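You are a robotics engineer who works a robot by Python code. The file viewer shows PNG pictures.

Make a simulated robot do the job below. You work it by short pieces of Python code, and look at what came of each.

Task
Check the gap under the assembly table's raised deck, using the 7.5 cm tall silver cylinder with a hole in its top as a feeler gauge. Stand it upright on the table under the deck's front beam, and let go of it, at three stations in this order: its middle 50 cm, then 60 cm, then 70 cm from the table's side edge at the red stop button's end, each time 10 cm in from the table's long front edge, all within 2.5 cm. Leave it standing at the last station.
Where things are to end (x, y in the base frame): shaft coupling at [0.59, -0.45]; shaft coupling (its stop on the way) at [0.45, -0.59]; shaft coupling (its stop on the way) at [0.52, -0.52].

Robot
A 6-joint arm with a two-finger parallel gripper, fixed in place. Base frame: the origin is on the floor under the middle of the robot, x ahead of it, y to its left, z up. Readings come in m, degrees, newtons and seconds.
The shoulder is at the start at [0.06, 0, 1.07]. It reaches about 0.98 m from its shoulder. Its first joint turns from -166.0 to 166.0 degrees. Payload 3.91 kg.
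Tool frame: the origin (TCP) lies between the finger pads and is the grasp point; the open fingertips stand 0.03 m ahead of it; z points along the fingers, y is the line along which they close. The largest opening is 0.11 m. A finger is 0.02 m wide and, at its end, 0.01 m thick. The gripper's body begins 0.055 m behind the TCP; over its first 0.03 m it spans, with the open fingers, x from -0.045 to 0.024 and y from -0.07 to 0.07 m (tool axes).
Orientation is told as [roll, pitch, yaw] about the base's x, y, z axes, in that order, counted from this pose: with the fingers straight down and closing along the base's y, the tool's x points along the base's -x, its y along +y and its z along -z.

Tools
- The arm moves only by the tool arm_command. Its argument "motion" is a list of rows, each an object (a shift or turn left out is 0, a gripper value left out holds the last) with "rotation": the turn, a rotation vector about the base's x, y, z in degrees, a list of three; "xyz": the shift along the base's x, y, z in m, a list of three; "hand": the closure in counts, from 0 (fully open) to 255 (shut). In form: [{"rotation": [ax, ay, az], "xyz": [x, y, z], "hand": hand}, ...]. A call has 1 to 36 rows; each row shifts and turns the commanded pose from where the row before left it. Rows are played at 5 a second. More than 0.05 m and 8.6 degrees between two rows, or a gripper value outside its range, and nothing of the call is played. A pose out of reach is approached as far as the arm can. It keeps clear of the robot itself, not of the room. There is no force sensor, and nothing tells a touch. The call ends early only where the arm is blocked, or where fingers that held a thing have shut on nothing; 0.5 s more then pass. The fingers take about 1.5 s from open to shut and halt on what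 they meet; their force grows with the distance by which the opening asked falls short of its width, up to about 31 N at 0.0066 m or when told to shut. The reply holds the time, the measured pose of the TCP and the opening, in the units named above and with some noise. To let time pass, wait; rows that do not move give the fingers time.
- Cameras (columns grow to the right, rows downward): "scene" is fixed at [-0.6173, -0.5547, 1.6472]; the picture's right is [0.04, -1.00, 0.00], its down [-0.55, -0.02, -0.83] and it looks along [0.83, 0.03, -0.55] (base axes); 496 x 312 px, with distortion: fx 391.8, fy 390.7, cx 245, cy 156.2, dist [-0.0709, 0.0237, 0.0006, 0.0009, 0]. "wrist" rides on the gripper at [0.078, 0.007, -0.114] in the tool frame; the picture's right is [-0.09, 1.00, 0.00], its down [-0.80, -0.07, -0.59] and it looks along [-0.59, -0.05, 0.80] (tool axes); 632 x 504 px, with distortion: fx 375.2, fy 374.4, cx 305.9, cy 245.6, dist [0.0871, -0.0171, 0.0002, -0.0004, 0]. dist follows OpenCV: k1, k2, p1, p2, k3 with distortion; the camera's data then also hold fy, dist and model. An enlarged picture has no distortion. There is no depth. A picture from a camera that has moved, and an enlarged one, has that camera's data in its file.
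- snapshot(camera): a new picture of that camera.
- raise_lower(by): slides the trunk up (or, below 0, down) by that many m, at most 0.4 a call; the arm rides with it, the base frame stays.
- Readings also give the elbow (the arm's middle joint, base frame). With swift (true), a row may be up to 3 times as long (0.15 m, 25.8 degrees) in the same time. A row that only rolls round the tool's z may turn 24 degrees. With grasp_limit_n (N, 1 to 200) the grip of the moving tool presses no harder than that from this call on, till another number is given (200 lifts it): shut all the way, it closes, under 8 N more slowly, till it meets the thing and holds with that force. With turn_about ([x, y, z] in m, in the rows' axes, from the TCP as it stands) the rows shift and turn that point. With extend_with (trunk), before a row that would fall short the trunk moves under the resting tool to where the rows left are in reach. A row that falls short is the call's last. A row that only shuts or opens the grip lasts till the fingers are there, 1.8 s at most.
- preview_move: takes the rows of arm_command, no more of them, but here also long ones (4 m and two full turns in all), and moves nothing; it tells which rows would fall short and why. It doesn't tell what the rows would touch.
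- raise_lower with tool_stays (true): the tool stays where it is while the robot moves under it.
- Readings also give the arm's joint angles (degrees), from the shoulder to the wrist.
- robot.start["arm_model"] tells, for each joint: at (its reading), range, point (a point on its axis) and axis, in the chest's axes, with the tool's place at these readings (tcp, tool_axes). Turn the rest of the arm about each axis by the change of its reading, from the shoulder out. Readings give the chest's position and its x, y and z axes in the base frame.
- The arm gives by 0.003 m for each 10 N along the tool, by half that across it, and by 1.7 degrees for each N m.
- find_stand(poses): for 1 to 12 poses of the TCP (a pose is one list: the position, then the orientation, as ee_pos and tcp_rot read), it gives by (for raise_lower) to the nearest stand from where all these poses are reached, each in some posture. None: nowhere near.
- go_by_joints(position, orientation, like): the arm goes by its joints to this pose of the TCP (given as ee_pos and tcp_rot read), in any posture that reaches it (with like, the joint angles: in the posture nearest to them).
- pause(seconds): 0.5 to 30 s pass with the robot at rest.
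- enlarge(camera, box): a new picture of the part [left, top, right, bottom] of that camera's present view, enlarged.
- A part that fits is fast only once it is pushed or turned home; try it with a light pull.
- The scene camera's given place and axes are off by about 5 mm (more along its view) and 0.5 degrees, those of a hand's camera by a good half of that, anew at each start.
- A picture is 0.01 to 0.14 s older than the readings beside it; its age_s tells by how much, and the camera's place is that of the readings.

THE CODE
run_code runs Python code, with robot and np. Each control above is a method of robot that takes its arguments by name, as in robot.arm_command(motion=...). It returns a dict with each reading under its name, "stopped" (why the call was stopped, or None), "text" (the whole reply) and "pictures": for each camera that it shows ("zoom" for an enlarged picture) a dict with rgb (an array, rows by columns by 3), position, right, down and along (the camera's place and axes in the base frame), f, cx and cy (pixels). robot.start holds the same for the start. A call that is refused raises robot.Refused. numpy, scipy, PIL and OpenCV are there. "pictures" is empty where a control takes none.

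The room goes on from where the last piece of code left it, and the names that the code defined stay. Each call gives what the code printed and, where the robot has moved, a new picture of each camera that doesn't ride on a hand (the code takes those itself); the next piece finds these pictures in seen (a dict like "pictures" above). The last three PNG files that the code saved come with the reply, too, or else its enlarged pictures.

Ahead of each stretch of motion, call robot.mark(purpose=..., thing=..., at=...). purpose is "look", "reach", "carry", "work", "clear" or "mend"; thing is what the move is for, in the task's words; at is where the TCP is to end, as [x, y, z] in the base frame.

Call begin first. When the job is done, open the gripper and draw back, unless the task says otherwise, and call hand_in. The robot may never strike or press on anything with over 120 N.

Request:
begin()

```text
The code runs in /workdir/runs/start0.
time: 0.0
ee_pos: [0.4201, -0.1827, 1.1005]
tcp_rot: [0.0, 0.0, 0.0]
width: 0.1101
joint angles: [27.0, 4.5, 0.0, 116.7, 0.0, 58.7, -27.0]
elbow: [0.1227, -0.0326, 1.4648]
trunk travel left (down, up): [-0.495, 0.115]
chest position: [0.0009, 0.0004, 1.0695]
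chest axes: [[1.0, 0.0002, -0.0001], [-0.0002, 1.0, 0.0], [0.0001, 0.0, 1.0]]
at 0 s; pictures: scene
```

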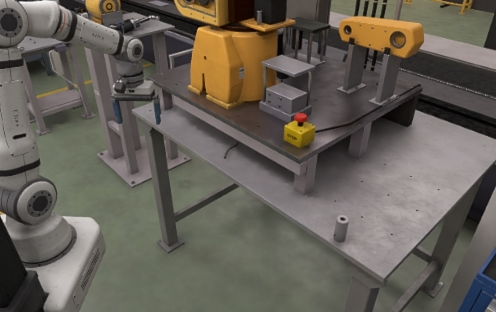

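```python
from PIL import Image
import cv2, json
s=robot.start
print({k:v for k,v in s.items() if k not in('pictures',)})
for k,p in s['pictures'].items():
    print(k,{a:b for a,b in p.items() if a!='rgb'})
def save(p,name,sc=1):
    im=Image.fromarray(np.asarray(p['rgb']).astype(np.uint8))
    if sc!=1: im=im.resize((int(im.width*sc),int(im.height*sc)),Image.LANCZOS)
    im.save(name)
r=robot.enlarge(camera='scene',box=[100,0,496,312]); z0=r['pictures']['zoom']; print({a:b for a,b in z0.items() if a!='rgb'}, z0['rgb'].shape)
save(z0,'z0.png')
r=robot.snapshot(camera='wrist'); w0=r['pictures']['wrist']; save(w0,'w0.png'); print({a:b for a,b in w0.items() if a!='rgb'})
```

```text
{'stopped': None, 'text': 'time: 0.0\nee_pos: [0.4201, -0.1827, 1.1005]\ntcp_rot: [0.0, 0.0, 0.0]\nwidth: 0.1101\njoint angles: [27.0, 4.5, 0.0, 116.7, 0.0, 58.7, -27.0]\nelbow: [0.1227, -0.0326, 1.4648]\ntrunk travel left (down, up): [-0.495, 0.115]\nchest position: [0.0009, 0.0004, 1.0695]\nchest axes: [[1.0, 0.0002, -0.0001], [-0.0002, 1.0, 0.0], [0.0001, 0.0, 1.0]]', 'time': 0.0, 'ee_pos': [0.4201, -0.1827, 1.1005], 'tcp_rot': [0.0, 0.0, 0.0], 'width': 0.1101, 'joint angles': [27.0, 4.5, 0.0, 116.7, 0.0, 58.7, -27.0], 'elbow': [0.1227, -0.0326, 1.4648], 'trunk travel left (down, up)': [-0.495, 0.115], 'chest position': [0.0009, 0.0004, 1.0695], 'chest axes': [[1.0, 0.0002, -0.0001], [-0.0002, 1.0, 0.0], [0.0001, 0.0, 1.0]], 'arm_model': {'at': [26.95, 4.53, 0.0, 116.73, 0.0, 58.73, -26.96], 'range': [[-164.0, 164.0], [-84.0, 118.0], [0.0, 0.0], [2.0, 147.0], [-164.0, 164.0], [-115.0, 115.0], [-172.0, 172.0]], 'point': [[0.0599, 0.0, -0.1598], [0.0599, 0.0, 0.0002], [0.0684, -0.0043, 0.1198], [0.1217, -0.0314, 0.3959], [0.2294, -0.0862, 0.3668], [0.4211, -0.1836, 0.2362], [0.4211, -0.1837,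 0.1662]], 'axis': [[0.0001, 0.0, -1.0], [0.4532, 0.8914, 0.0], [0.0, 0.0, 0.0], [0.4532, 0.8914, 0.0], [0.7619, -0.3874, -0.519], [0.4532, 0.8914, 0.0], [0.0001, -0.0001, -1.0]], 'slides': [False, False, False, False, False, False, False], 'tcp': [0.4211, -0.1837, 0.0312], 'tool_axes': [[-1.0, -0.0001, -0.0001], [-0.0001, 1.0, -0.0001], [0.0001, -0.0001, -1.0]]}}
scene {'position': array([-0.6173, -0.5547,  1.6472]), 'right': array([ 0.0369, -0.9993,  0.    ]), 'down': array([-0.553 , -0.0204, -0.8329]), 'along': array([ 0.8323,  0.0307, -0.5534]), 'f': 391.8, 'cx': 245.0, 'cy': 156.2, 'fy': 390.7, 'dist': array([-0.0709,  0.0237,  0.0006,  0.0009,  0.    ]), 'model': 'radial', 'age_s': 0.068}
wrist {'position': array([ 0.3429, -0.1762,  1.2139]), 'right': array([ 0.0879,  0.9962, -0.001 ]), 'down': array([ 0.8011, -0.0701,  0.5945]), 'along': array([ 0.5921, -0.0531, -0.804 ]), 'f': 375.2, 'cx': 305.9, 'cy': 245.6, 'fy': 374.4, 'dist': array([ 0.0871, -0.0171,  0.0002, -0.0004,  0.    ]), 'model': 'radial', 'age_s': 0.075}
{'position': array([-0.6173, -0.5547,  1.6472]), 'right': array([ 0.0369, -0.9993,  0.    ]), 'down': array([-0.553 , -0.0204, -0.8329]), 'along': array([ 0.8323,  0.0307, -0.5534]), 'f': 377.2, 'cx': 244.6, 'cy': 156.1, 'age_s': 0.068} (312, 496, 3)
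{'position': array([ 0.3429, -0.1762,  1.2139]), 'right': array([ 0.0879,  0.9962, -0.001 ]), 'down': array([ 0.8011, -0.0701,  0.5945]), 'along': array([ 0.5921, -0.0531, -0.804 ]), 'f': 375.2, 'cx': 305.9, 'cy': 245.6, 'fy': 374.4, 'dist': array([ 0.0871, -0.0171,  0.0002, -0.0004,  0.    ]), 'model': 'radial', 'age_s': 0.075}
at 0 s; pictures: z0.png, w0.png
```

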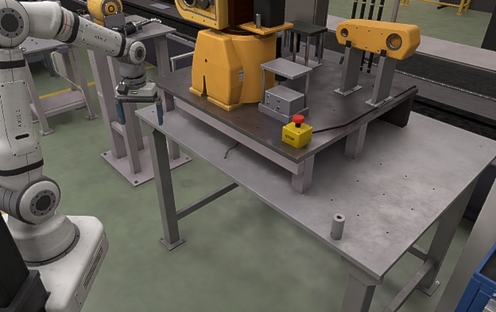

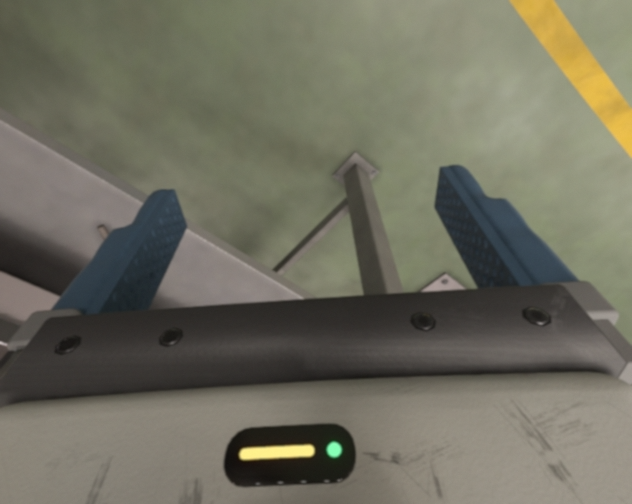

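```python
Z={}
def zoom(name,box,cam='scene',sc=2):
    r=robot.enlarge(camera=cam,box=box); z=r['pictures']['zoom']; Z[name]=z
    save(z,name+'.png',sc); print(name,z['rgb'].shape,{a:b for a,b in z.items() if a in('f','cx','cy','fy')})
    return z
zoom('a',[125,80,285,180]); zoom('b',[210,110,370,210]); zoom('c',[280,195,440,295])
```

```text
a (312, 496, 3) {'f': 1204.1, 'cx': 372.5, 'cy': 237.5}
b (312, 496, 3) {'f': 1207.2, 'cx': 107.9, 'cy': 143.9}
c (312, 496, 3) {'f': 1180.5, 'cx': -105.3, 'cy': -117.3}
at 0 s; pictures: a.png, b.png, c.png
```

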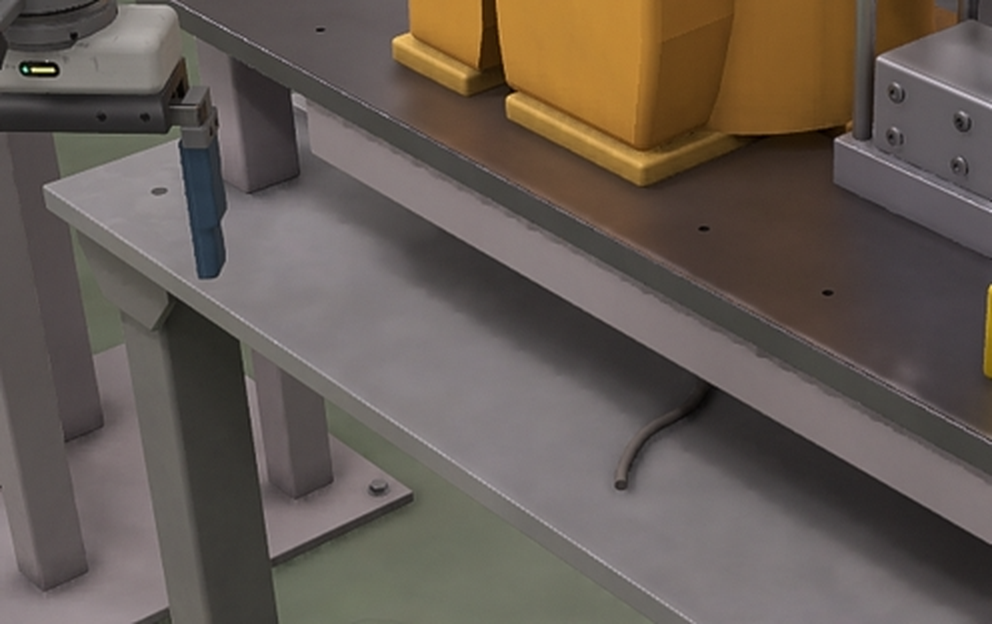

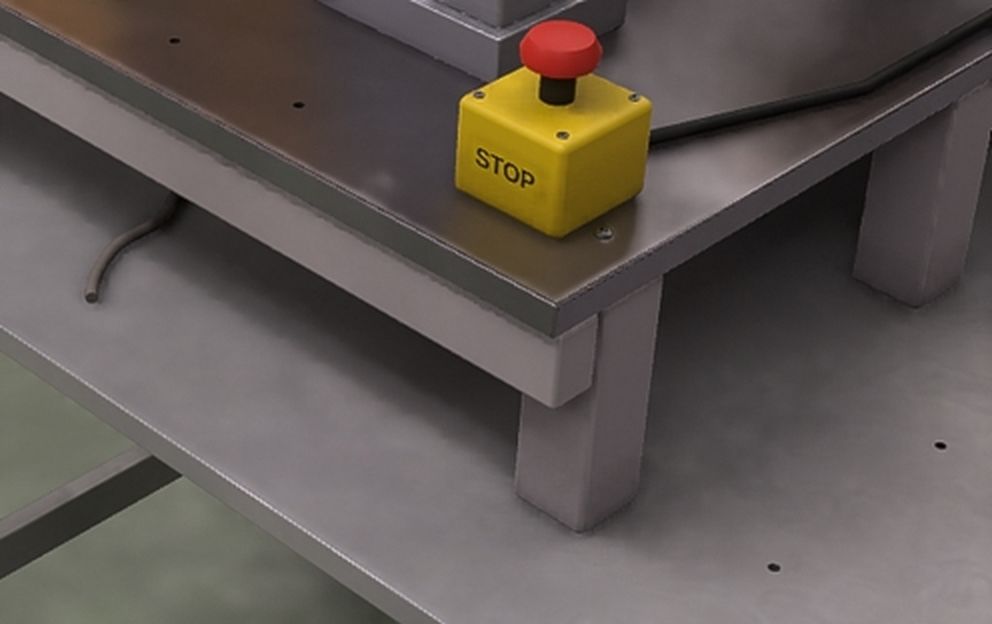

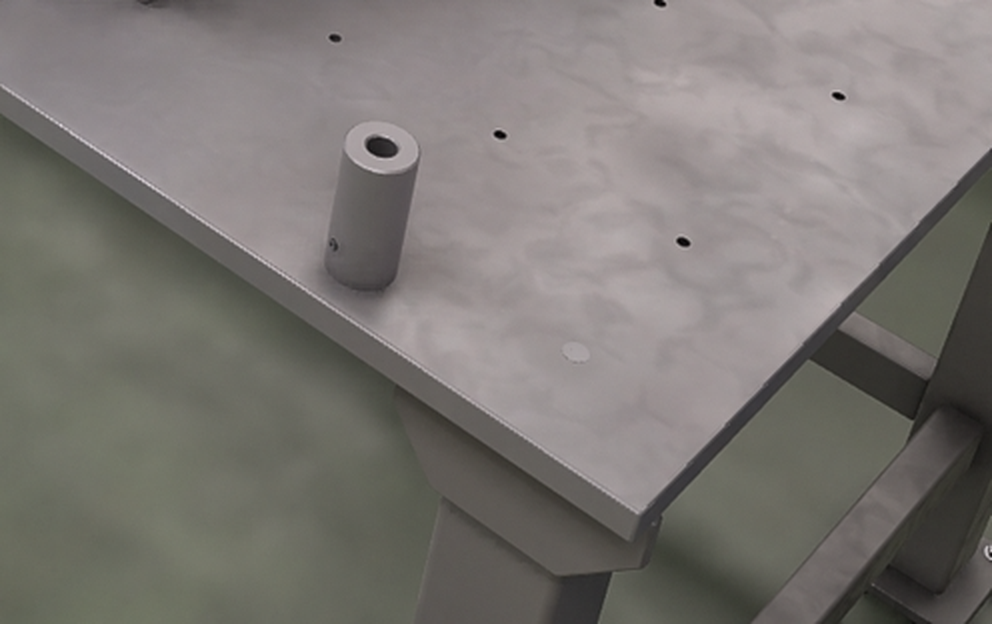

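```python
def ray(p,u,v,sc=1):
    if sc!=1: u=(u+0.5)/sc-0.5; v=(v+0.5)/sc-0.5
    fx=p['f']; fy=p.get('fy',fx)
    if 'dist' in p:
        K=np.array([[fx,0,p['cx']],[0,fy,p['cy']],[0,0,1]])
        x,y=cv2.undistortPoints(np.array([[[u,v]]],float),K,np.array(p['dist'],float))[0,0]
    else: x=(u-p['cx'])/fx; y=(v-p['cy'])/fy
    d=x*np.array(p['right'])+y*np.array(p['down'])+np.array(p['along'])
    return np.array(p['position']),d/np.linalg.norm(d)
def onz(p,u,v,z,sc=1):
    o,d=ray(p,u,v,sc); return o+d*(z-o[2])/d[2]
def proj(p,P,sc=1):
    q=np.array(P)-p['position']; x=q@p['right'];y=q@p['down'];z=q@p['along']; x/=z;y/=z
    if 'dist' in p:
        k1,k2,p1,p2,k3=p['dist']; r2=x*x+y*y; k=1+k1*r2+k2*r2*r2+k3*r2**3
        x,y=x*k+2*p1*x*y+p2*(r2+2*x*x), y*k+p1*(r2+2*y*y)+2*p2*x*y
    u=p['f']*x+p['cx']; v=p.get('fy',p['f'])*y+p['cy']
    return np.array([(u+0.5)*sc-0.5,(v+0.5)*sc-0.5])
def tri(rs):
    A=np.zeros((3,3));b=np.zeros(3)
    for o,d in rs:
        M=np.eye(3)-np.outer(d,d);A+=M;b+=M@o
    P=np.linalg.solve(A,b); return P,[np.linalg.norm(np.cross(P-o,d)) for o,d in rs]
np.set_printoptions(precision=4,suppress=True)
print('cable end',tri([ray(Z['a'],622,485,2),ray(w0,101,229)]))
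for z in [0.75,0.8,0.85,0.87,0.9]:
    c=onz(Z['c'],640,516,z,2); l=onz(Z['a'],45,187,z,2); e=onz(Z['c'],990,150,z,2)
    top=onz(Z['c'],381,146,z+0.075,2); bot=onz(Z['c'],361,265,z,2)
    print(z,c,l,np.linalg.norm(c-l),np.degrees(np.arctan2(*(l-c)[[1,0]])),np.degrees(np.arctan2(*(e-c)[[1,0]])),top,bot)
zoom('d',[140,200,220,256]);zoom('e',[310,205,375,246]);zoom('f',[265,140,345,200])
```

```text
cable end (array([ 0.5712, -0.436 ,  0.8462]), [np.float64(0.002090148620629538), np.float64(0.0020901486206292065)])
0.75 [ 0.1174 -0.9228  0.75  ] [1.1387 0.0858 0.75  ] 1.435307241765284 44.64176174618398 -45.14705389753993 [ 0.2827 -0.8211  0.825 ] [ 0.2736 -0.8195  0.75  ]
0.8 [ 0.0765 -0.9023  0.8   ] [1.0408 0.0501 0.8   ] 1.355319098555003 44.641761746183974 -45.147053897539955 [ 0.2279 -0.8049  0.875 ] [ 0.2239 -0.8048  0.8   ]
0.85 [ 0.0355 -0.8817  0.85  ] [0.943  0.0144 0.85  ] 1.2753309553447219 44.641761746183974 -45.14705389753993 [ 0.1732 -0.7887  0.925 ] [ 0.1743 -0.79    0.85  ]
0.87 [ 0.0192 -0.8735  0.87  ] [0.9038 0.0001 0.87  ] 1.2433356980606094 44.641761746183974 -45.147053897539955 [ 0.1513 -0.7822  0.945 ] [ 0.1544 -0.7841  0.87  ]
0.9 [-0.0054 -0.8612  0.9   ] [ 0.8451 -0.0213  0.9   ] 1.1953428121344407 44.64176174618398 -45.147053897539955 [ 0.1185 -0.7725  0.975 ] [ 0.1246 -0.7753  0.9   ]
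d (312, 496, 3) {'f': 2142.6, 'cx': 606.4, 'cy': -240.8}
e (312, 496, 3) {'f': 2912.3, 'cx': -482.3, 'cy': -364.6}
f (312, 496, 3) {'f': 2020.9, 'cx': -62.8, 'cy': 84.1}
at 0 s; pictures: d.png, e.png, f.png
```

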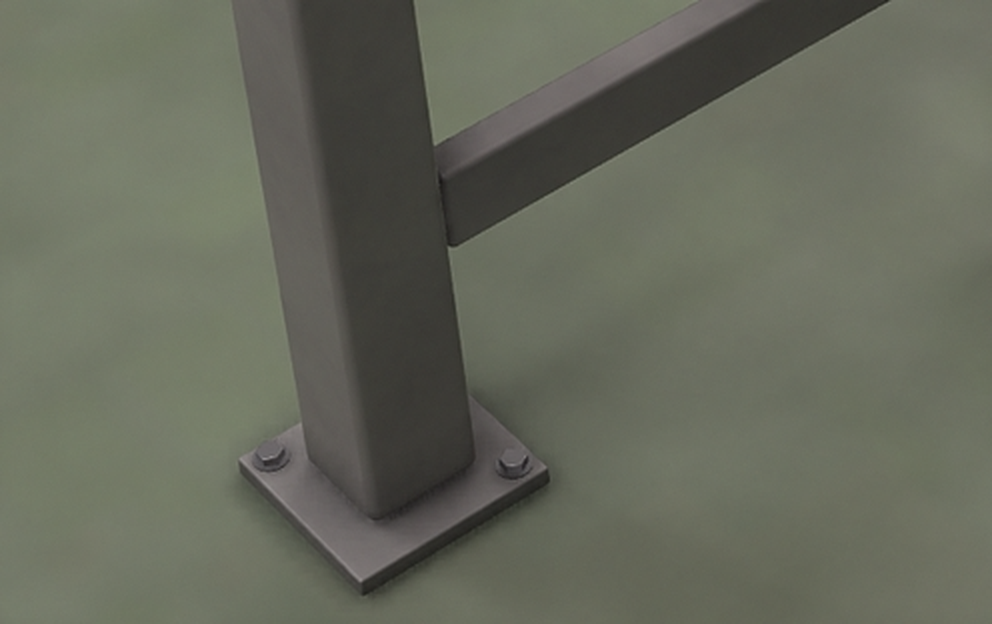

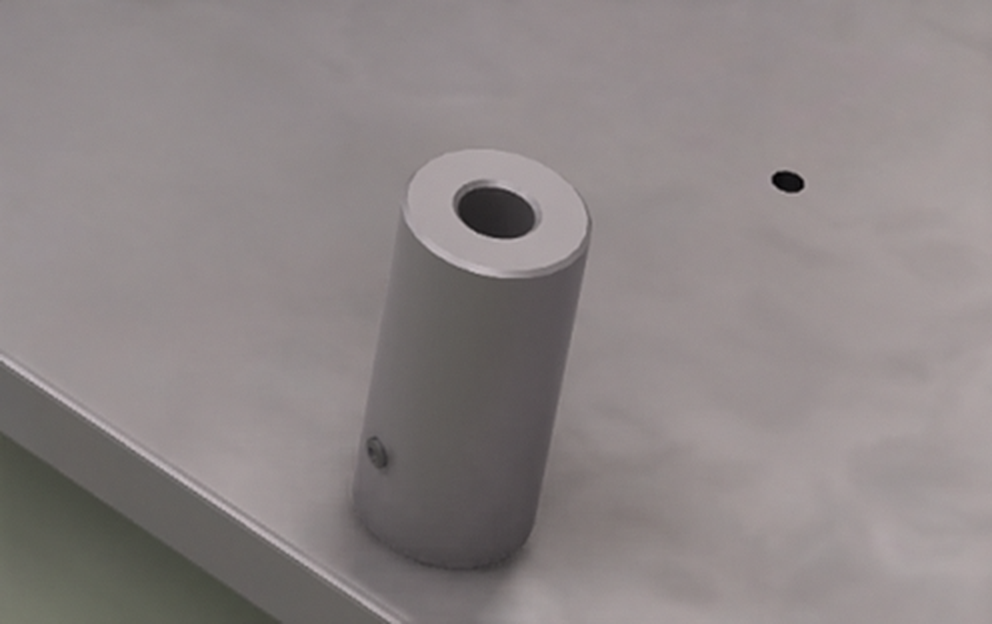

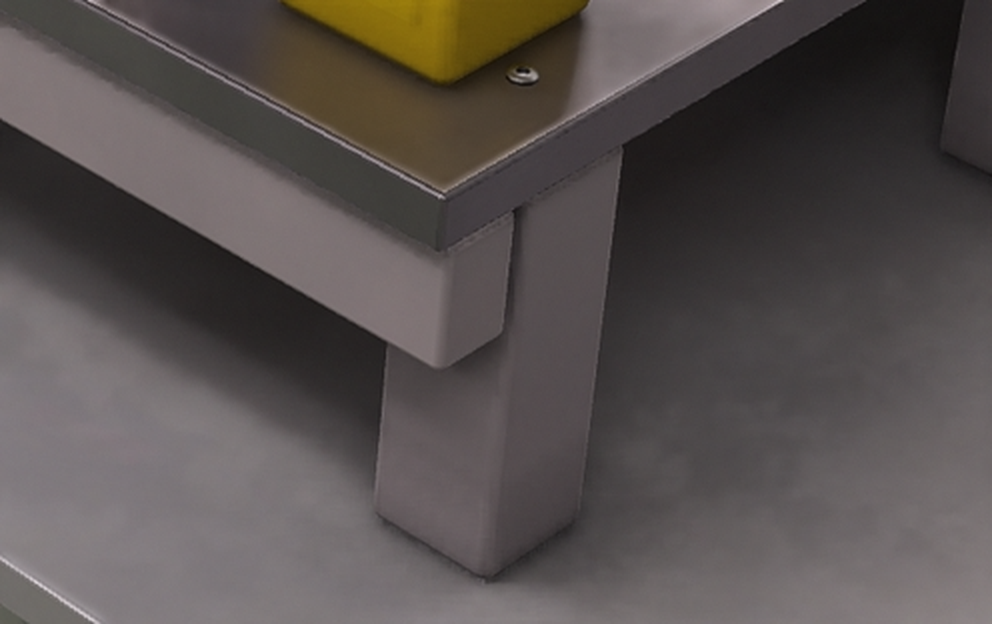

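```python
def onplane(p,u,v,P0,n,sc=1):
    o,d=ray(p,u,v,sc); return o+d*((P0-o)@n)/(d@n)
for zt in [0.84,0.85,0.86]:
    C=onz(Z['c'],640,516,zt,2); th=np.radians(44.7); A=np.array([np.cos(th),np.sin(th),0]); B=np.array([np.sin(th),-np.cos(th),0])
    T=lambda P:np.array([(P-C)@A,(P-C)@B,P[2]-zt])
    print('zt',zt,C)
    print(' wrist edge',T(onz(w0,0,119,zt)),T(onz(w0,130,199,zt)),T(onz(w0,200,237,zt)),T(onz(w0,295,296,zt)))
    leg=onz(Z['f'],486,580,zt,2); print(' leg',T(leg),T(onz(Z['f'],376,516,zt,2)),T(onz(Z['f'],579,515,zt,2)))
    bb=onplane(Z['f'],503,333,leg,B,2); print(' beam back bottom',T(bb), 'by A plane',T(onplane(Z['f'],503,333,leg,A,2)))
    print(' beam front bottom',T(onz(Z['f'],441,369,bb[2],2)),T(onz(Z['f'],0,121,bb[2],2)),T(onz(Z['a'],310,152,bb[2],2)))
    bf=onz(Z['f'],441,369,bb[2],2)
    print(' beam top',T(onplane(Z['f'],447,255,bf,B,2)), 'deck', T(onplane(Z['f'],443,196,bf,B,2)),T(onplane(Z['f'],441,250,bf,B,2)))
    top=onz(Z['e'],497,209,zt+.075,2); print(' cyl',top,T(top),np.linalg.norm(onz(Z['e'],403,202,zt+.074,2)-onz(Z['e'],592,222,zt+.074,2)), onz(Z['e'],444,511,zt,2))
    print(' cable',T(onz(Z['a'],622,485,zt+.004,2)),T(onz(Z['a'],640,438,zt+.004,2)),T(onz(Z['a'],700,392,zt+.004,2)))
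    print(' stations',[T(np.array([x,y,zt])) for x,y in[(.45,-.59),(.52,-.52),(.59,-.45)]])
zoom('g',[195,115,275,175]); zoom('h',[0,100,316,352],'wrist',1.5)
```

```text
zt 0.84 [ 0.0437 -0.8859  0.84  ]
 wrist edge [ 0.5711 -0.0092  0.    ] [ 0.6986 -0.0053  0.    ] [ 0.784  -0.0097  0.    ] [ 0.9345 -0.0072  0.    ]
 leg [0.3568 0.1052 0.    ] [0.4015 0.1039 0.    ] [0.3579 0.1521 0.    ]
 beam back bottom [0.3604 0.1052 0.0935] by A plane [0.3568 0.1004 0.0977]
 beam front bottom [0.361  0.0776 0.0935] [0.547  0.0754 0.0935] [1.0406 0.0768 0.0935]
 beam top [0.3628 0.0776 0.1338] deck [0.3663 0.0776 0.1528] [0.3652 0.0776 0.1344]
 cyl [ 0.1842 -0.7925  0.915 ] [0.1655 0.0324 0.075 ] 0.03389202497127066 [ 0.182  -0.7925  0.84  ]
 cable [0.6955 0.0562 0.004 ] [0.7279 0.098  0.004 ] [0.7433 0.1613 0.004 ]
 stations [array([0.4969, 0.0755, 0.    ]), array([0.5959, 0.075 , 0.    ]), array([0.6949, 0.0744, 0.    ])]
zt 0.85 [ 0.0355 -0.8817  0.85  ]
 wrist edge [ 0.5778 -0.0081  0.    ] [ 0.7019 -0.0043  0.    ] [ 0.785  -0.0087 -0.    ] [ 0.9315 -0.0062  0.    ]
 leg [0.3524 0.1039 0.    ] [0.3965 0.1027 0.    ] [0.3535 0.1502 0.    ]
 beam back bottom [0.3559 0.1039 0.0923] by A plane [0.3524 0.0992 0.0965]
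 beam front bottom [0.3565 0.0766 0.0923] [0.5402 0.0745 0.0923] [1.0277 0.0759 0.0923]
 beam top [0.3583 0.0766 0.1321] deck [0.3617 0.0766 0.1509] [0.3606 0.0766 0.1327]
 cyl [ 0.1732 -0.7892  0.925 ] [0.1629 0.0311 0.075 ] 0.03342977694929478 [ 0.1721 -0.7895  0.85  ]
 cable [0.6869 0.0555 0.004 ] [0.7188 0.0968 0.004 ] [0.734  0.1592 0.004 ]
 stations [array([0.4998, 0.0841, 0.    ]), array([0.5988, 0.0836, 0.    ]), array([0.6978, 0.0831, 0.    ])]
zt 0.86 [ 0.0274 -0.8776  0.86  ]
 wrist edge [ 0.5845 -0.007   0.    ] [ 0.7051 -0.0034  0.    ] [ 0.786  -0.0076  0.    ] [ 0.9285 -0.0052  0.    ]
 leg [0.348  0.1026 0.    ] [0.3915 0.1014 0.    ] [0.349  0.1483 0.    ]
 beam back bottom [0.3514 0.1026 0.0912] by A plane [0.348  0.0979 0.0953]
 beam front bottom [0.3521 0.0756 0.0912] [0.5334 0.0735 0.0912] [1.0148 0.0749 0.0912]
 beam top [0.3538 0.0756 0.1305] deck [0.3572 0.0756 0.149 ] [0.3561 0.0756 0.131 ]
 cyl [ 0.1623 -0.786   0.935 ] [0.1604 0.0297 0.075 ] 0.03296752892731902 [ 0.1622 -0.7866  0.86  ]
 cable [0.6782 0.0547 0.004 ] [0.7097 0.0955 0.004 ] [0.7247 0.1572 0.004 ]
 stations [array([0.5027, 0.0928, 0.    ]), array([0.6017, 0.0923, 0.    ]), array([0.7007, 0.0918, 0.    ])]
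g (312, 496, 3) {'f': 2023.7, 'cx': 299.7, 'cy': 213.8}
h (504, 632, 3) {'f': 756.7, 'cx': 600.2, 'cy': 290.7}
at 0 s; pictures: g.png, h.png
```

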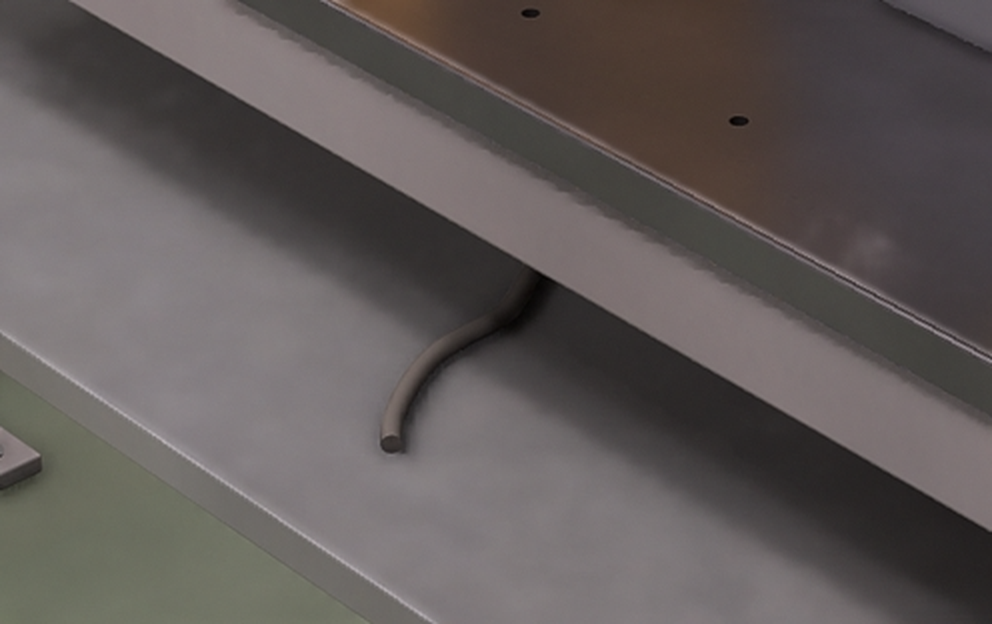

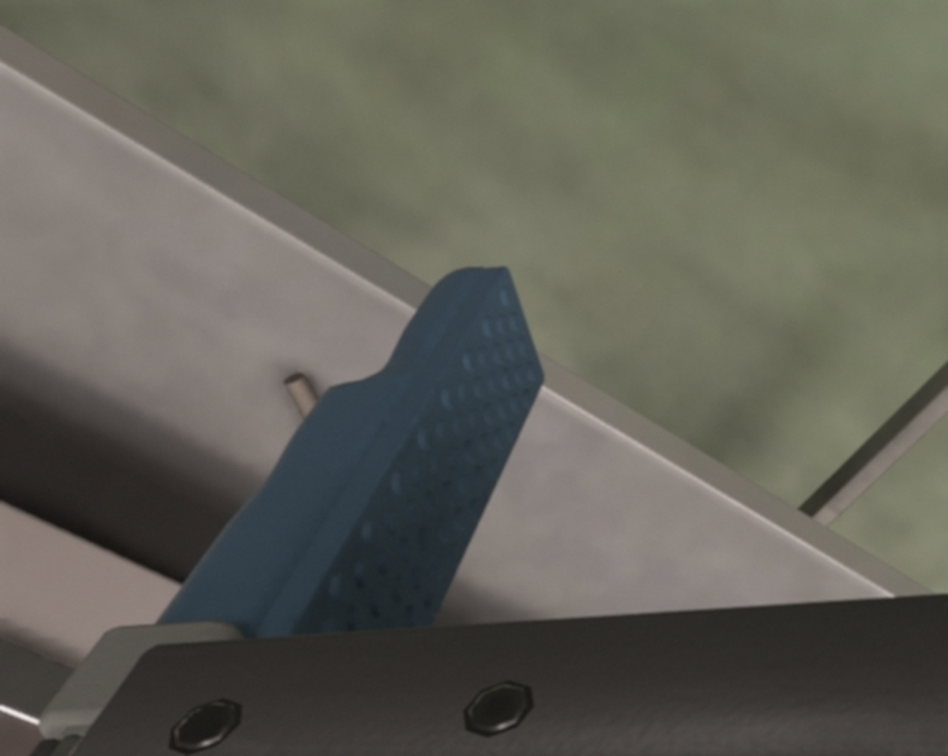

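```python
def plane(p,a,b,sc):
    o,d1=ray(p,*a,sc);_,d2=ray(p,*b,sc); n=np.cross(d1,d2); return o,n/np.linalg.norm(n)
o,n=plane(Z['g'],(0,333),(436,623),2)
for uv in [(0,63),(410,312),(545,388),(890,596)]: print('edge',onplane(Z['h'],*uv,o,n,1.5))
o2,n2=plane(Z['h'],(0,63),(890,596),1.5); print(np.degrees(np.arccos(abs(n@n2))))
o,n=plane(Z['g'],(70,0),(991,531),2)
for uv in [(0,500),(183,582)]: print('beam',onplane(Z['h'],*uv,o,n,1.5))
o,n=plane(Z['g'],(330,0),(991,356),2)
for uv in [(0,708),(38,722)]: print('deck',onplane(Z['h'],*uv,o,n,1.5))
print(tri([ray(Z['g'],391,443,2),ray(Z['h'],294,379,1.5)]))
print(tri([ray(Z['d'],363,583,2),ray(w0,356,152)]))
zoom('i',[0,0,200,126]); zoom('j',[0,120,200,312]); zoom('k',[90,30,190,130])
```

```text
edge [ 0.4188 -0.4168  0.9211]
edge [ 0.5036 -0.3402  0.9146]
edge [ 0.5243 -0.3001  0.9304]
edge [ 0.6196 -0.2046  0.9308]
3.768175174033622
beam [ 0.5697 -0.515   0.9061]
beam [ 0.6215 -0.4777  0.8971]
deck [ 0.5826 -0.465   0.9921]
deck [ 0.591  -0.4587  0.9908]
(array([ 0.5677, -0.4352,  0.8478]), [np.float64(0.0033378252897188054), np.float64(0.0033378252897185625)])
(array([ 0.8587, -0.0635,  0.0106]), [np.float64(0.010102359506519321), np.float64(0.010102359506519313)])
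i (312, 496, 3) {'f': 923.5, 'cx': 600.6, 'cy': 383.1}
j (312, 496, 3) {'f': 613.3, 'cx': 408.5, 'cy': 58.5}
k (312, 496, 3) {'f': 1189.1, 'cx': 571.4, 'cy': 391.5}
at 0 s; pictures: i.png, j.png, k.png
```

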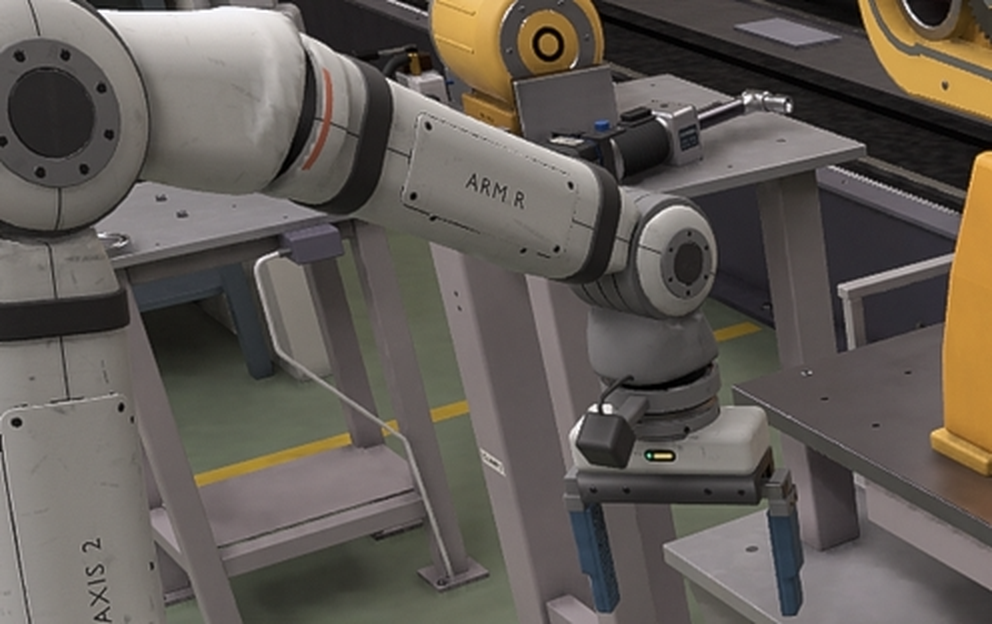

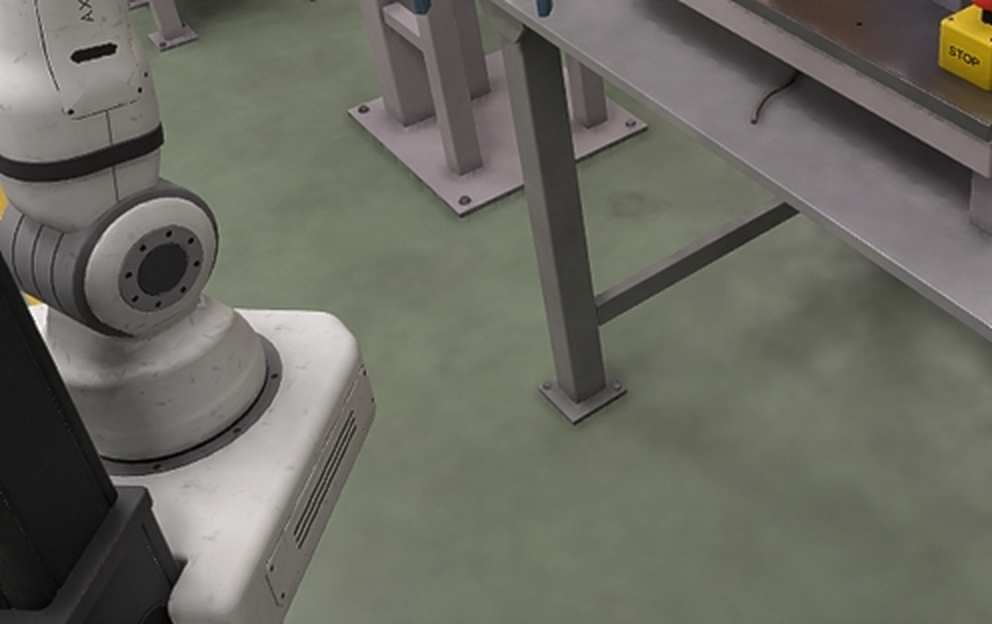

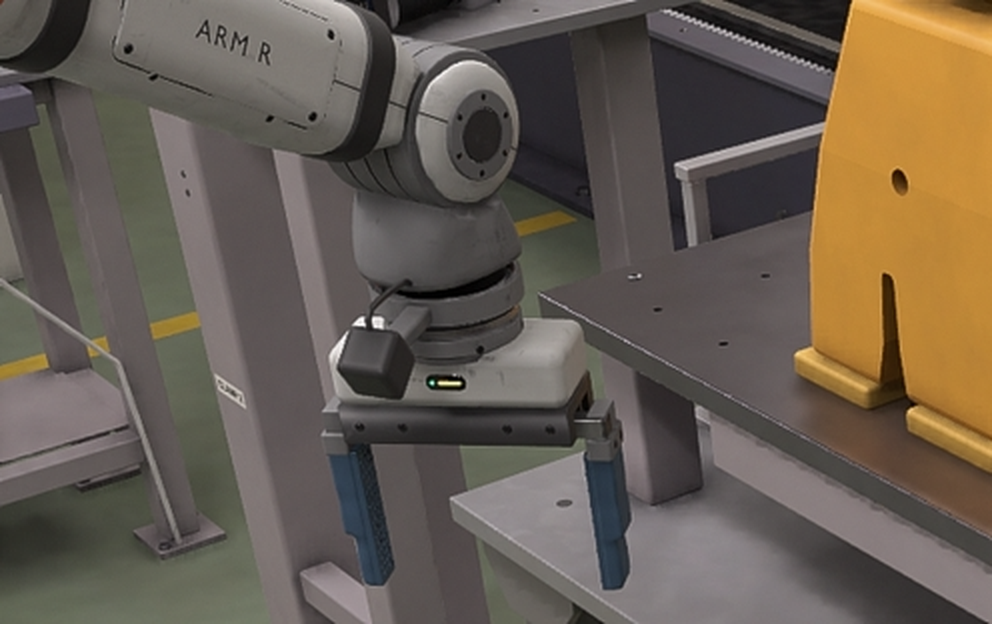

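```python
from scipy.spatial.transform import Rotation as Rot
from scipy.optimize import least_squares
M=robot.start['arm_model']; chest=np.array([0,0,1.0695])
def fk(q,allp=False):
    R=np.eye(3);t=np.zeros(3);pts=[]
    for i in range(7):
        ax=np.array(M['axis'][i]);p=np.array(M['point'][i]); pts.append(R@p+t+chest)
        if np.linalg.norm(ax)<.5: continue
        Ri=Rot.from_rotvec(ax/np.linalg.norm(ax)*np.radians(q[i]-M['at'][i])).as_matrix()
        t=R@(p-Ri@p)+t; R=R@Ri
    P=R@np.array(M['tcp'])+t+chest; Rt=R@np.array(M['tool_axes']).T
    return (P,Rt,pts) if allp else (P,Rt)
def ik(P,R,q0):
    def f(x):
        q=np.insert(x,2,0);p,r=fk(q); return np.r_[(p-P)*3,Rot.from_matrix(r@R.T).as_rotvec()]
    s=least_squares(f,np.delete(np.array(q0,float),2)); return np.insert(s.x,2,0),s.cost
def toolR(head,tilt):
    h,t=np.radians([head,tilt]); z=np.array([np.cos(h)*np.cos(t),np.sin(h)*np.cos(t),-np.sin(t)])
    x=np.array([np.cos(h)*np.sin(t),np.sin(h)*np.sin(t),np.cos(t)]); return np.c_[x,np.cross(z,x),z]
R0=np.diag([-1.,1,-1])
def readR(r): return Rot.from_euler('xyz',r['tcp_rot'],degrees=True).as_matrix()@R0
np.set_printoptions(precision=4,suppress=True,linewidth=160)
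for name,P,hs in [('pre',[.08,-.68,.94],[-45,-55]),('pick',[.17,-.79,.895],[-35,-45,-55,-65]),('s1',[.45,-.59,.895],[-45,-40,-35,-30]),('s2',[.52,-.52,.895],[-40,-35,-30,-25]),('s3',[.585,-.46,.895],[-35,-30,-25,-20])]:
    for h in hs:
        for q0 in ([60,40,0,100,-140,50,-20],):
            q,c=ik(np.array(P),toolR(h,15),q0); print(name,h,q.round(1),round(c,8))
```

```text
pre -45 [ 102.5   50.8    0.    98.9 -248.7   61.    29.1] 0.0
pre -55 [ 100.2   48.6    0.   104.5 -234.5   57.4   22.4] 0.0
pick -35 [  94.4   68.8    0.    65.3 -259.3   57.8   46.9] 0.0
pick -45 [  92.6   65.3    0.    73.6 -245.8   51.5   38.3] 0.0
pick -55 [  90.3   62.8    0.    79.8 -230.    46.8   28.8] 0.0
pick -65 [  87.5   61.1    0.    84.  -212.4   43.7   18.5] 0.0
s1 -45 [  60.9   53.3    0.   105.1 -199.    54.4    7.1] 0.0
s1 -40 [  62.7   53.7    0.   103.9 -207.2   54.7   10.4] 0.0
s1 -35 [  64.4   54.2    0.   102.4 -215.3   55.2   13.7] 0.0
s1 -30 [  66.    54.9    0.   100.5 -223.3   55.9   17.2] 0.0
s2 -40 [  51.9   52.4    0.   108.1 -193.9   55.9    4.8] 0.0
s2 -35 [  53.8   52.6    0.   107.2 -202.    56.1    7.7] 0.0
s2 -30 [  55.6   53.     0.   105.9 -210.    56.4   10.7] 0.0
s2 -25 [  57.2   53.6    0.   104.3 -218.    56.8   13.9] 0.0
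s3 -35 [  43.7   52.5    0.   107.6 -190.2   55.4    3.6] 0.0
s3 -30 [  45.6   52.7    0.   106.9 -198.4   55.5    6.5] 0.0
s3 -25 [  47.4   53.1    0.   105.8 -206.5   55.8    9.6] 0.0
s3 -20 [  49.2   53.6    0.   104.3 -214.5   56.2   12.7] 0.0
at 0 s; pictures: none, as the robot has not moved
```

```python
from scipy.spatial.transform import Slerp
cur={'P':np.array(robot.start['ee_pos']),'R':R0.copy(),'q':np.array(robot.start['joint angles'])}
def rows_of(poses,hands=None):
    P,R=cur['P'],cur['R'];rows=[]
    for i,(p,r) in enumerate(poses):
        row={'xyz':(p-P).tolist(),'rotation':Rot.from_matrix(r@R.T).as_rotvec(degrees=True).tolist()}
        if hands is not None and hands[i] is not None: row['hand']=hands[i]
        rows.append(row);P,R=p,r
    return rows
def ease(n):
    w=np.minimum(np.minimum(np.arange(1,n+1),np.arange(n,0,-1)),3.);return np.cumsum(w)/w.sum()
def line(P0,Ra,P1,Rb,n):
    sl=Slerp([0,1],Rot.from_matrix([Ra,Rb])); return [(P0+(P1-P0)*s,sl(min(s,1)).as_matrix()) for s in ease(n)]
def check(poses):
    q=cur['q']
    for p,r in poses:
        q,c=ik(p,r,q); print(p,q.round(0),'' if c<1e-8 else c)
Ppre=np.array([.173,-.789,0])-0.11*np.array([.7071,-.7071,0])+[0,0,.93]
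poses=line(cur['P'],cur['R'],Ppre,toolR(-45,15),22)
check(poses)
rows=rows_of(poses); print(max(np.linalg.norm(r['rotation']) for r in rows))
print(robot.preview_move(motion=rows)['text'])
```

```text
[ 0.4147 -0.1915  1.0977] [ 28.   4.   0. 117.  -2.  58. -28.] 
[ 0.4039 -0.2091  1.092 ] [ 29.   4.   0. 119.  -5.  56. -32.] 
[ 0.3876 -0.2356  1.0835] [ 31.   4.   0. 120. -11.  54. -36.] 
[ 0.3714 -0.262   1.0749] [ 34.   5.   0. 122. -17.  50. -40.] 
[ 0.3551 -0.2884  1.0664] [ 36.   5.   0. 124. -24.  45. -43.] 
[ 0.3389 -0.3148  1.0579] [ 39.   5.   0. 127. -31.  40. -45.] 
[ 0.3226 -0.3413  1.0494] [ 42.   6.   0. 129. -40.  35. -45.] 
[ 0.3064 -0.3677  1.0408] [ 46.   7.   0. 131. -51.  29. -43.] 
[ 0.2901 -0.3941  1.0323] [ 50.   8.   0. 133. -67.  24. -37.] 
[ 0.2739 -0.4205  1.0238] [ 55.  10.   0. 134. -89.  20. -24.] 
[ 0.2577 -0.447   1.0152] [  59.   12.    0.  135. -118.   19.   -5.] 
[ 0.2414 -0.4734  1.0067] [  64.   15.    0.  135. -146.   21.   13.] 
[ 0.2252 -0.4998  0.9982] [  70.   19.    0.  134. -167.   25.   24.] 
[ 0.2089 -0.5262  0.9897] [  75.   22.    0.  133. -183.   31.   29.] 
[ 0.1927 -0.5527  0.9812] [  80.   27.    0.  130. -195.   36.   31.] 
[ 0.1764 -0.5791  0.9726] [  84.   31.    0.  126. -205.   41.   31.] 
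[ 0.1602 -0.6055  0.9641] [  88.   35.    0.  122. -215.   46.   31.] 
[ 0.144  -0.6319  0.9556] [  92.   40.    0.  116. -224.   49.   31.] 
[ 0.1277 -0.6584  0.9471] [  95.   44.    0.  109. -232.   53.   30.] 
[ 0.1115 -0.6848  0.9385] [  98.   49.    0.  102. -240.   56.   31.] 
[ 0.1006 -0.7024  0.9328] [ 100.   53.    0.   96. -246.   58.   31.] 
[ 0.0952 -0.7112  0.93  ] [ 100.   54.    0.   93. -248.   59.   32.] 
7.232585244449223
would fall short: row 14, 15, 16, 17, 18, 19, 20, 21, 22 (row 14: joint 4 at its end (1 is at the shoulder); short by 0.034 m and 8.0 degrees; another posture of the arm reaches the last pose; with extend_with the robot looks for a place from which the rows are in reach)
at 0 s; pictures: scene
```

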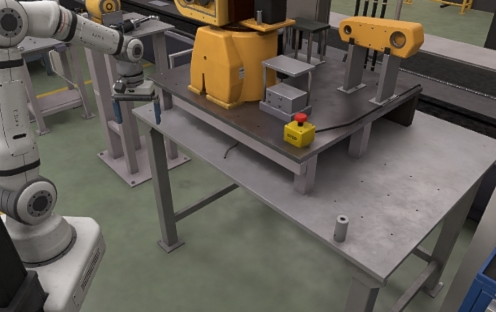

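```python
zt=0.85; C=onz(Z['c'],640,516,zt,2)
T=lambda P:np.array([(P-C)@A,(P-C)@B,P[2]-zt])
qpre,_=ik(Ppre,toolR(-45,15),[100,54,0,93,112,59,32])
n=28
poses=[(cur['P']+(Ppre-cur['P'])*s,fk(cur['q']+(qpre-cur['q'])*s)[1]) for s in ease(n)]
poses[-1]=(Ppre,toolR(-45,15))
hull=np.array([[x,y,.03] for x in(-.01,.01) for y in(-.065,.065)]+[[x,y,z] for x in(-.045,.03) for y in(-.075,.075) for z in(-.055,-.12)]+[[.11,y,z] for y in(-.02,.035) for z in(-.1,-.15)])
q=cur['q']
for i,(p,r) in enumerate(poses):
    q,c=ik(p,r,q); H=np.array([T(p+r@h) for h in hull])
    cam=dict(w0); cam.update(position=p+r@[.078,.007,-.114],right=r@[-.088,.996,0],down=r@[-.801,-.07,-.594],along=r@[-.592,-.053,.804])
    print(i,T(p),q.round(0),H[:,1].max().round(3),H[:,2].min().round(3),proj(cam,[.52,-.52,.85]).round(),proj(cam,[.173,-.789,.925]).round())
rows=rows_of(poses); print(max(np.linalg.norm(r['rotation']) for r in rows))
print(robot.preview_move(motion=rows)['text'])
```

```text
0 [ 0.7573 -0.2245  0.2483] [ 29.   5.   0. 117.   1.  59. -27.] -0.139 0.217 [  7. 216.] [2831. 1173.]
1 [ 0.7419 -0.2207  0.2439] [ 32.   5.   0. 117.   4.  59. -27.] -0.135 0.21 [ 29. 248.] [1457.  546.]
2 [ 0.7187 -0.2151  0.2374] [ 37.   6.   0. 117.   8.  59. -27.] -0.132 0.199 [ 68. 289.] [257. 241.]
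3 [ 0.6955 -0.2094  0.2308] [ 42.   7.   0. 117.  12.  59. -27.] -0.131 0.189 [110. 320.] [-291.  270.]
4 [ 0.6723 -0.2038  0.2243] [ 47.   9.   0. 117.  16.  60. -26.] -0.132 0.179 [154. 341.] [-484.  396.]
5 [ 0.6491 -0.1981  0.2177] [ 52.  11.   0. 116.  20.  61. -26.] -0.135 0.168 [199. 354.] [-496.  527.]
6 [ 0.626  -0.1924  0.2112] [ 57.  13.   0. 116.  23.  62. -25.] -0.14 0.159 [242. 357.] [-423.  633.]
7 [ 0.6028 -0.1868  0.2046] [ 61.  15.   0. 115.  27.  63. -23.] -0.127 0.149 [284. 352.] [-315.  710.]
8 [ 0.5796 -0.1811  0.198 ] [ 65.  17.   0. 114.  30.  64. -22.] -0.117 0.14 [323. 338.] [-194.  759.]
9 [ 0.5564 -0.1755  0.1915] [ 69.  19.   0. 113.  34.  65. -20.] -0.107 0.132 [357. 318.] [-74. 786.]
10 [ 0.5332 -0.1698  0.1849] [ 73.  22.   0. 112.  37.  66. -17.] -0.098 0.124 [386. 290.] [ 41. 794.]
11 [ 0.5101 -0.1641  0.1784] [ 77.  24.   0. 110.  40.  67. -15.] -0.091 0.116 [408. 257.] [148. 786.]
12 [ 0.4869 -0.1585  0.1718] [ 80.  26.   0. 109.  44.  67. -12.] -0.086 0.109 [423. 219.] [246. 764.]
13 [ 0.4637 -0.1528  0.1653] [ 83.  29.   0. 108.  47.  68.  -9.] -0.084 0.102 [428. 177.] [334. 731.]
14 [ 0.4405 -0.1472  0.1587] [ 86.  31.   0. 106.  51.  68.  -6.] -0.08 0.096 [424. 133.] [411. 688.]
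15 [ 0.4173 -0.1415  0.1521] [ 88.  33.   0. 105.  55.  69.  -3.] -0.072 0.091 [410.  89.] [476. 635.]
16 [ 0.3942 -0.1358  0.1456] [ 90.  36.   0. 104.  59.  69.   1.] -0.065 0.086 [384.  46.] [529. 575.]
17 [ 0.371  -0.1302  0.139 ] [ 92.  38.   0. 103.  63.  69.   4.] -0.059 0.082 [347.   9.] [568. 509.]
18 [ 0.3478 -0.1245  0.1325] [ 94.  40.   0. 101.  67.  68.   8.] -0.054 0.078 [301. -22.] [591. 439.]
19 [ 0.3246 -0.1189  0.1259] [ 96.  42.   0. 100.  72.  68.  11.] -0.051 0.075 [245. -43.] [599. 369.]
20 [ 0.3014 -0.1132  0.1193] [97. 44.  0. 99. 77. 67. 14.] -0.047 0.072 [182. -53.] [592. 300.]
21 [ 0.2783 -0.1075  0.1128] [98. 46.  0. 98. 82. 66. 18.] -0.045 0.07 [114. -51.] [569. 237.]
22 [ 0.2551 -0.1019  0.1062] [99. 47.  0. 97. 87. 65. 21.] -0.043 0.066 [ 43. -34.] [533. 182.]
23 [ 0.2319 -0.0962  0.0997] [100.  49.   0.  96.  93.  64.  24.] -0.043 0.061 [-30.  -3.] [485. 138.]
24 [ 0.2087 -0.0906  0.0931] [100.  51.   0.  95.  99.  62.  27.] -0.044 0.057 [-101.   42.] [429. 107.]
25 [ 0.1855 -0.0849  0.0866] [100.  53.   0.  94. 105.  61.  29.] -0.045 0.054 [-171.  102.] [367.  90.]
26 [ 0.1701 -0.0811  0.0822] [100.  54.   0.  93. 110.  59.  31.] -0.047 0.052 [-217.  151.] [324.  87.]
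27 [ 0.1624 -0.0792  0.08  ] [100.  54.   0.  93. 112.  59.  32.] -0.047 0.051 [-240.  178.] [302.  88.]
8.460646816658086
every row is in reach
at 0 s; pictures: scene
```

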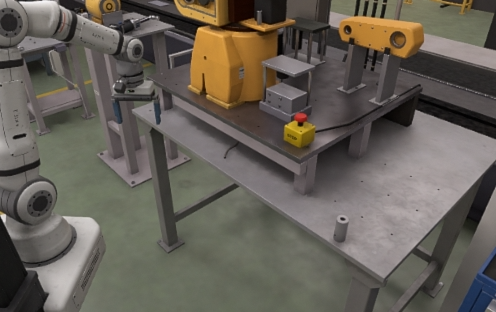

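```python
def go(poses,hands=None,**kw):
    r=robot.arm_command(motion=rows_of(poses,hands),**kw)
    cur['P'],cur['R']=poses[-1]; cur['q']=np.array(r['joint angles']); cur['r']=r
    print(r['text'],'| stopped',r['stopped']); print('err',np.array(r['ee_pos'])-cur['P'],Rot.from_matrix(readR(r)@cur['R'].T).as_rotvec(degrees=True))
    return r
W={}
def snap(name,sc=1.5):
    w=robot.snapshot(camera='wrist')['pictures']['wrist'];W[name]=w;save(w,name+'.png',sc);return w
robot.mark(purpose='reach',thing='silver cylinder (shaft coupling)',at=[0.173,-0.789,0.893])
path1=poses
r=go(path1[:15])
snap('w1'); zoom('w1z',[300,20,632,285],'wrist',1.5)
```

```text
time: 3.5
ee_pos: [0.2444, -0.4679, 1.0086]
tcp_rot: [41.1, 28.0, -100.0]
width: 0.1101
joint angles: [85.6, 31.1, 0.0, 106.4, 51.2, 68.4, -6.3]
elbow: [0.0778, -0.2388, 1.3946]
joints allow a turn about the tool's z of: [170.0, -160.0]
trunk travel left (down, up): [-0.495, 0.115]
chest position: [0.001, 0.0007, 1.0695]
chest axes: [[1.0, 0.0002, -0.0002], [-0.0002, 1.0, -0.0004], [0.0002, 0.0004, 1.0]] | stopped None
err [-0.0008 -0.0006 -0.0001] [-0.1397 -0.1628 -0.0066]
w1z (504, 632, 3) {'f': 729.3, 'cx': 20.2, 'cy': 427.5}
at 4 s; pictures: scene, w1.png, w1z.png
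```

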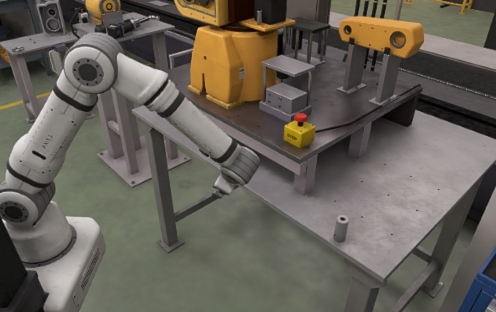

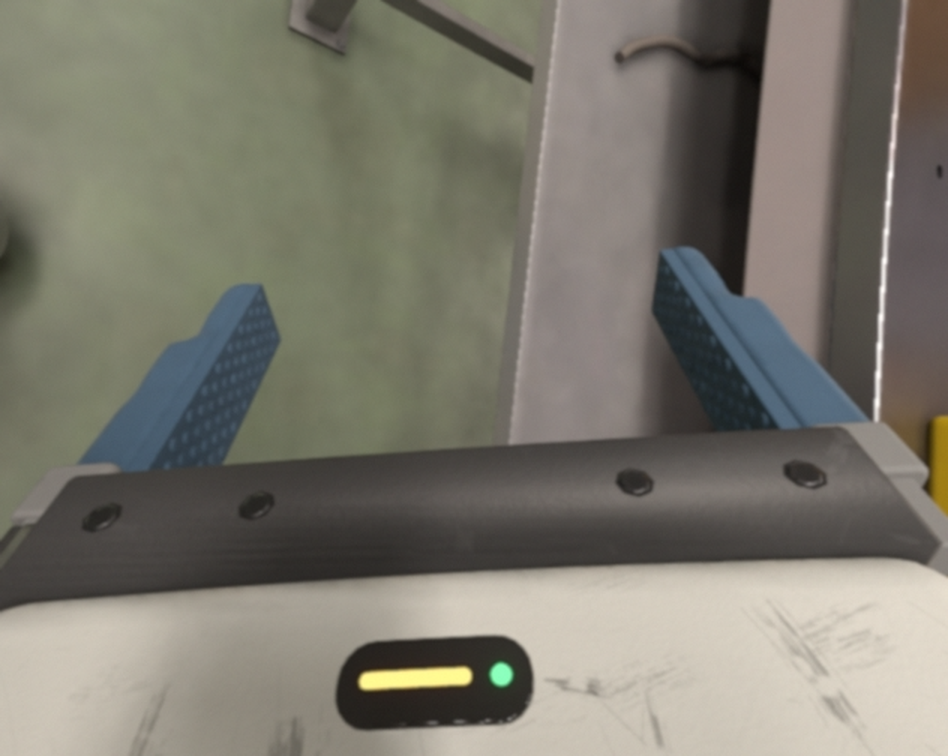

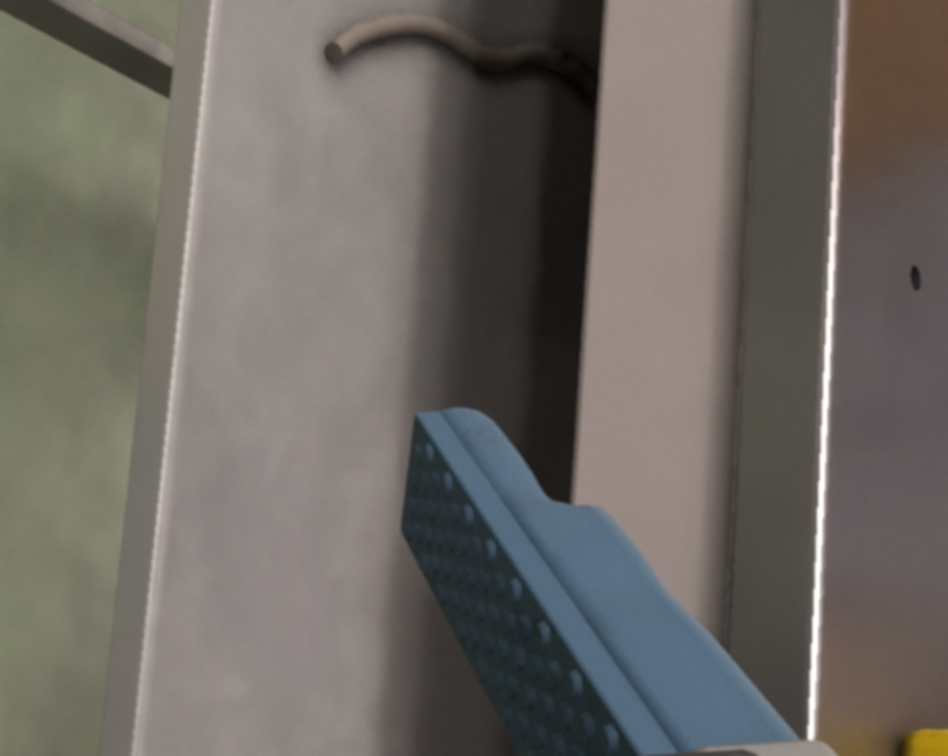

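```python
print(tri([ray(Z['w1z'],333,52,1.5),ray(Z['h'],294,379,1.5)]))
print(tri([ray(Z['w1z'],333,52,1.5),ray(Z['h'],294,379,1.5),ray(Z['g'],391,443,2)]))
print('deck hole',tri([ray(Z['w1z'],915,278,1.5),ray(Z['g'],738,121,2)]))
r=go(path1[15:])
snap('w2'); zoom('w2z',[190,30,430,222],'wrist',1.5)
```

```text
(array([ 0.5639, -0.4311,  0.8492]), [np.float64(0.00020642099863726028), np.float64(0.00020642099863699384)])
(array([ 0.5666, -0.4336,  0.8484]), [np.float64(0.002502781136805547), np.float64(0.0023963653499646568), np.float64(0.004516304454307268)])
deck hole (array([ 0.5251, -0.5569,  1.0079]), [np.float64(0.0003777473834296004), np.float64(0.00037774738342938205)])
time: 6.5
ee_pos: [0.0958, -0.7119, 0.9297]
tcp_rot: [0.0, 74.9, 135.2]
width: 0.1101
joint angles: [100.4, 54.4, 0.0, 92.5, 111.6, 58.9, 31.8]
elbow: [-0.0032, -0.34, 1.2708]
joints allow a turn about the tool's z of: [140.0, -200.0]
trunk travel left (down, up): [-0.495, 0.115]
chest position: [0.0007, 0.0004, 1.0695]
chest axes: [[1.0, 0.0002, 0.0001], [-0.0002, 1.0, 0.0], [-0.0001, 0.0, 1.0]] | stopped None
err [ 0.0006 -0.0007 -0.0003] [0.0706 0.0708 0.2   ]
w2z (504, 632, 3) {'f': 996.8, 'cx': 305.2, 'cy': 563.0}
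at 7 s; pictures: scene, w2.png, w2z.png
```

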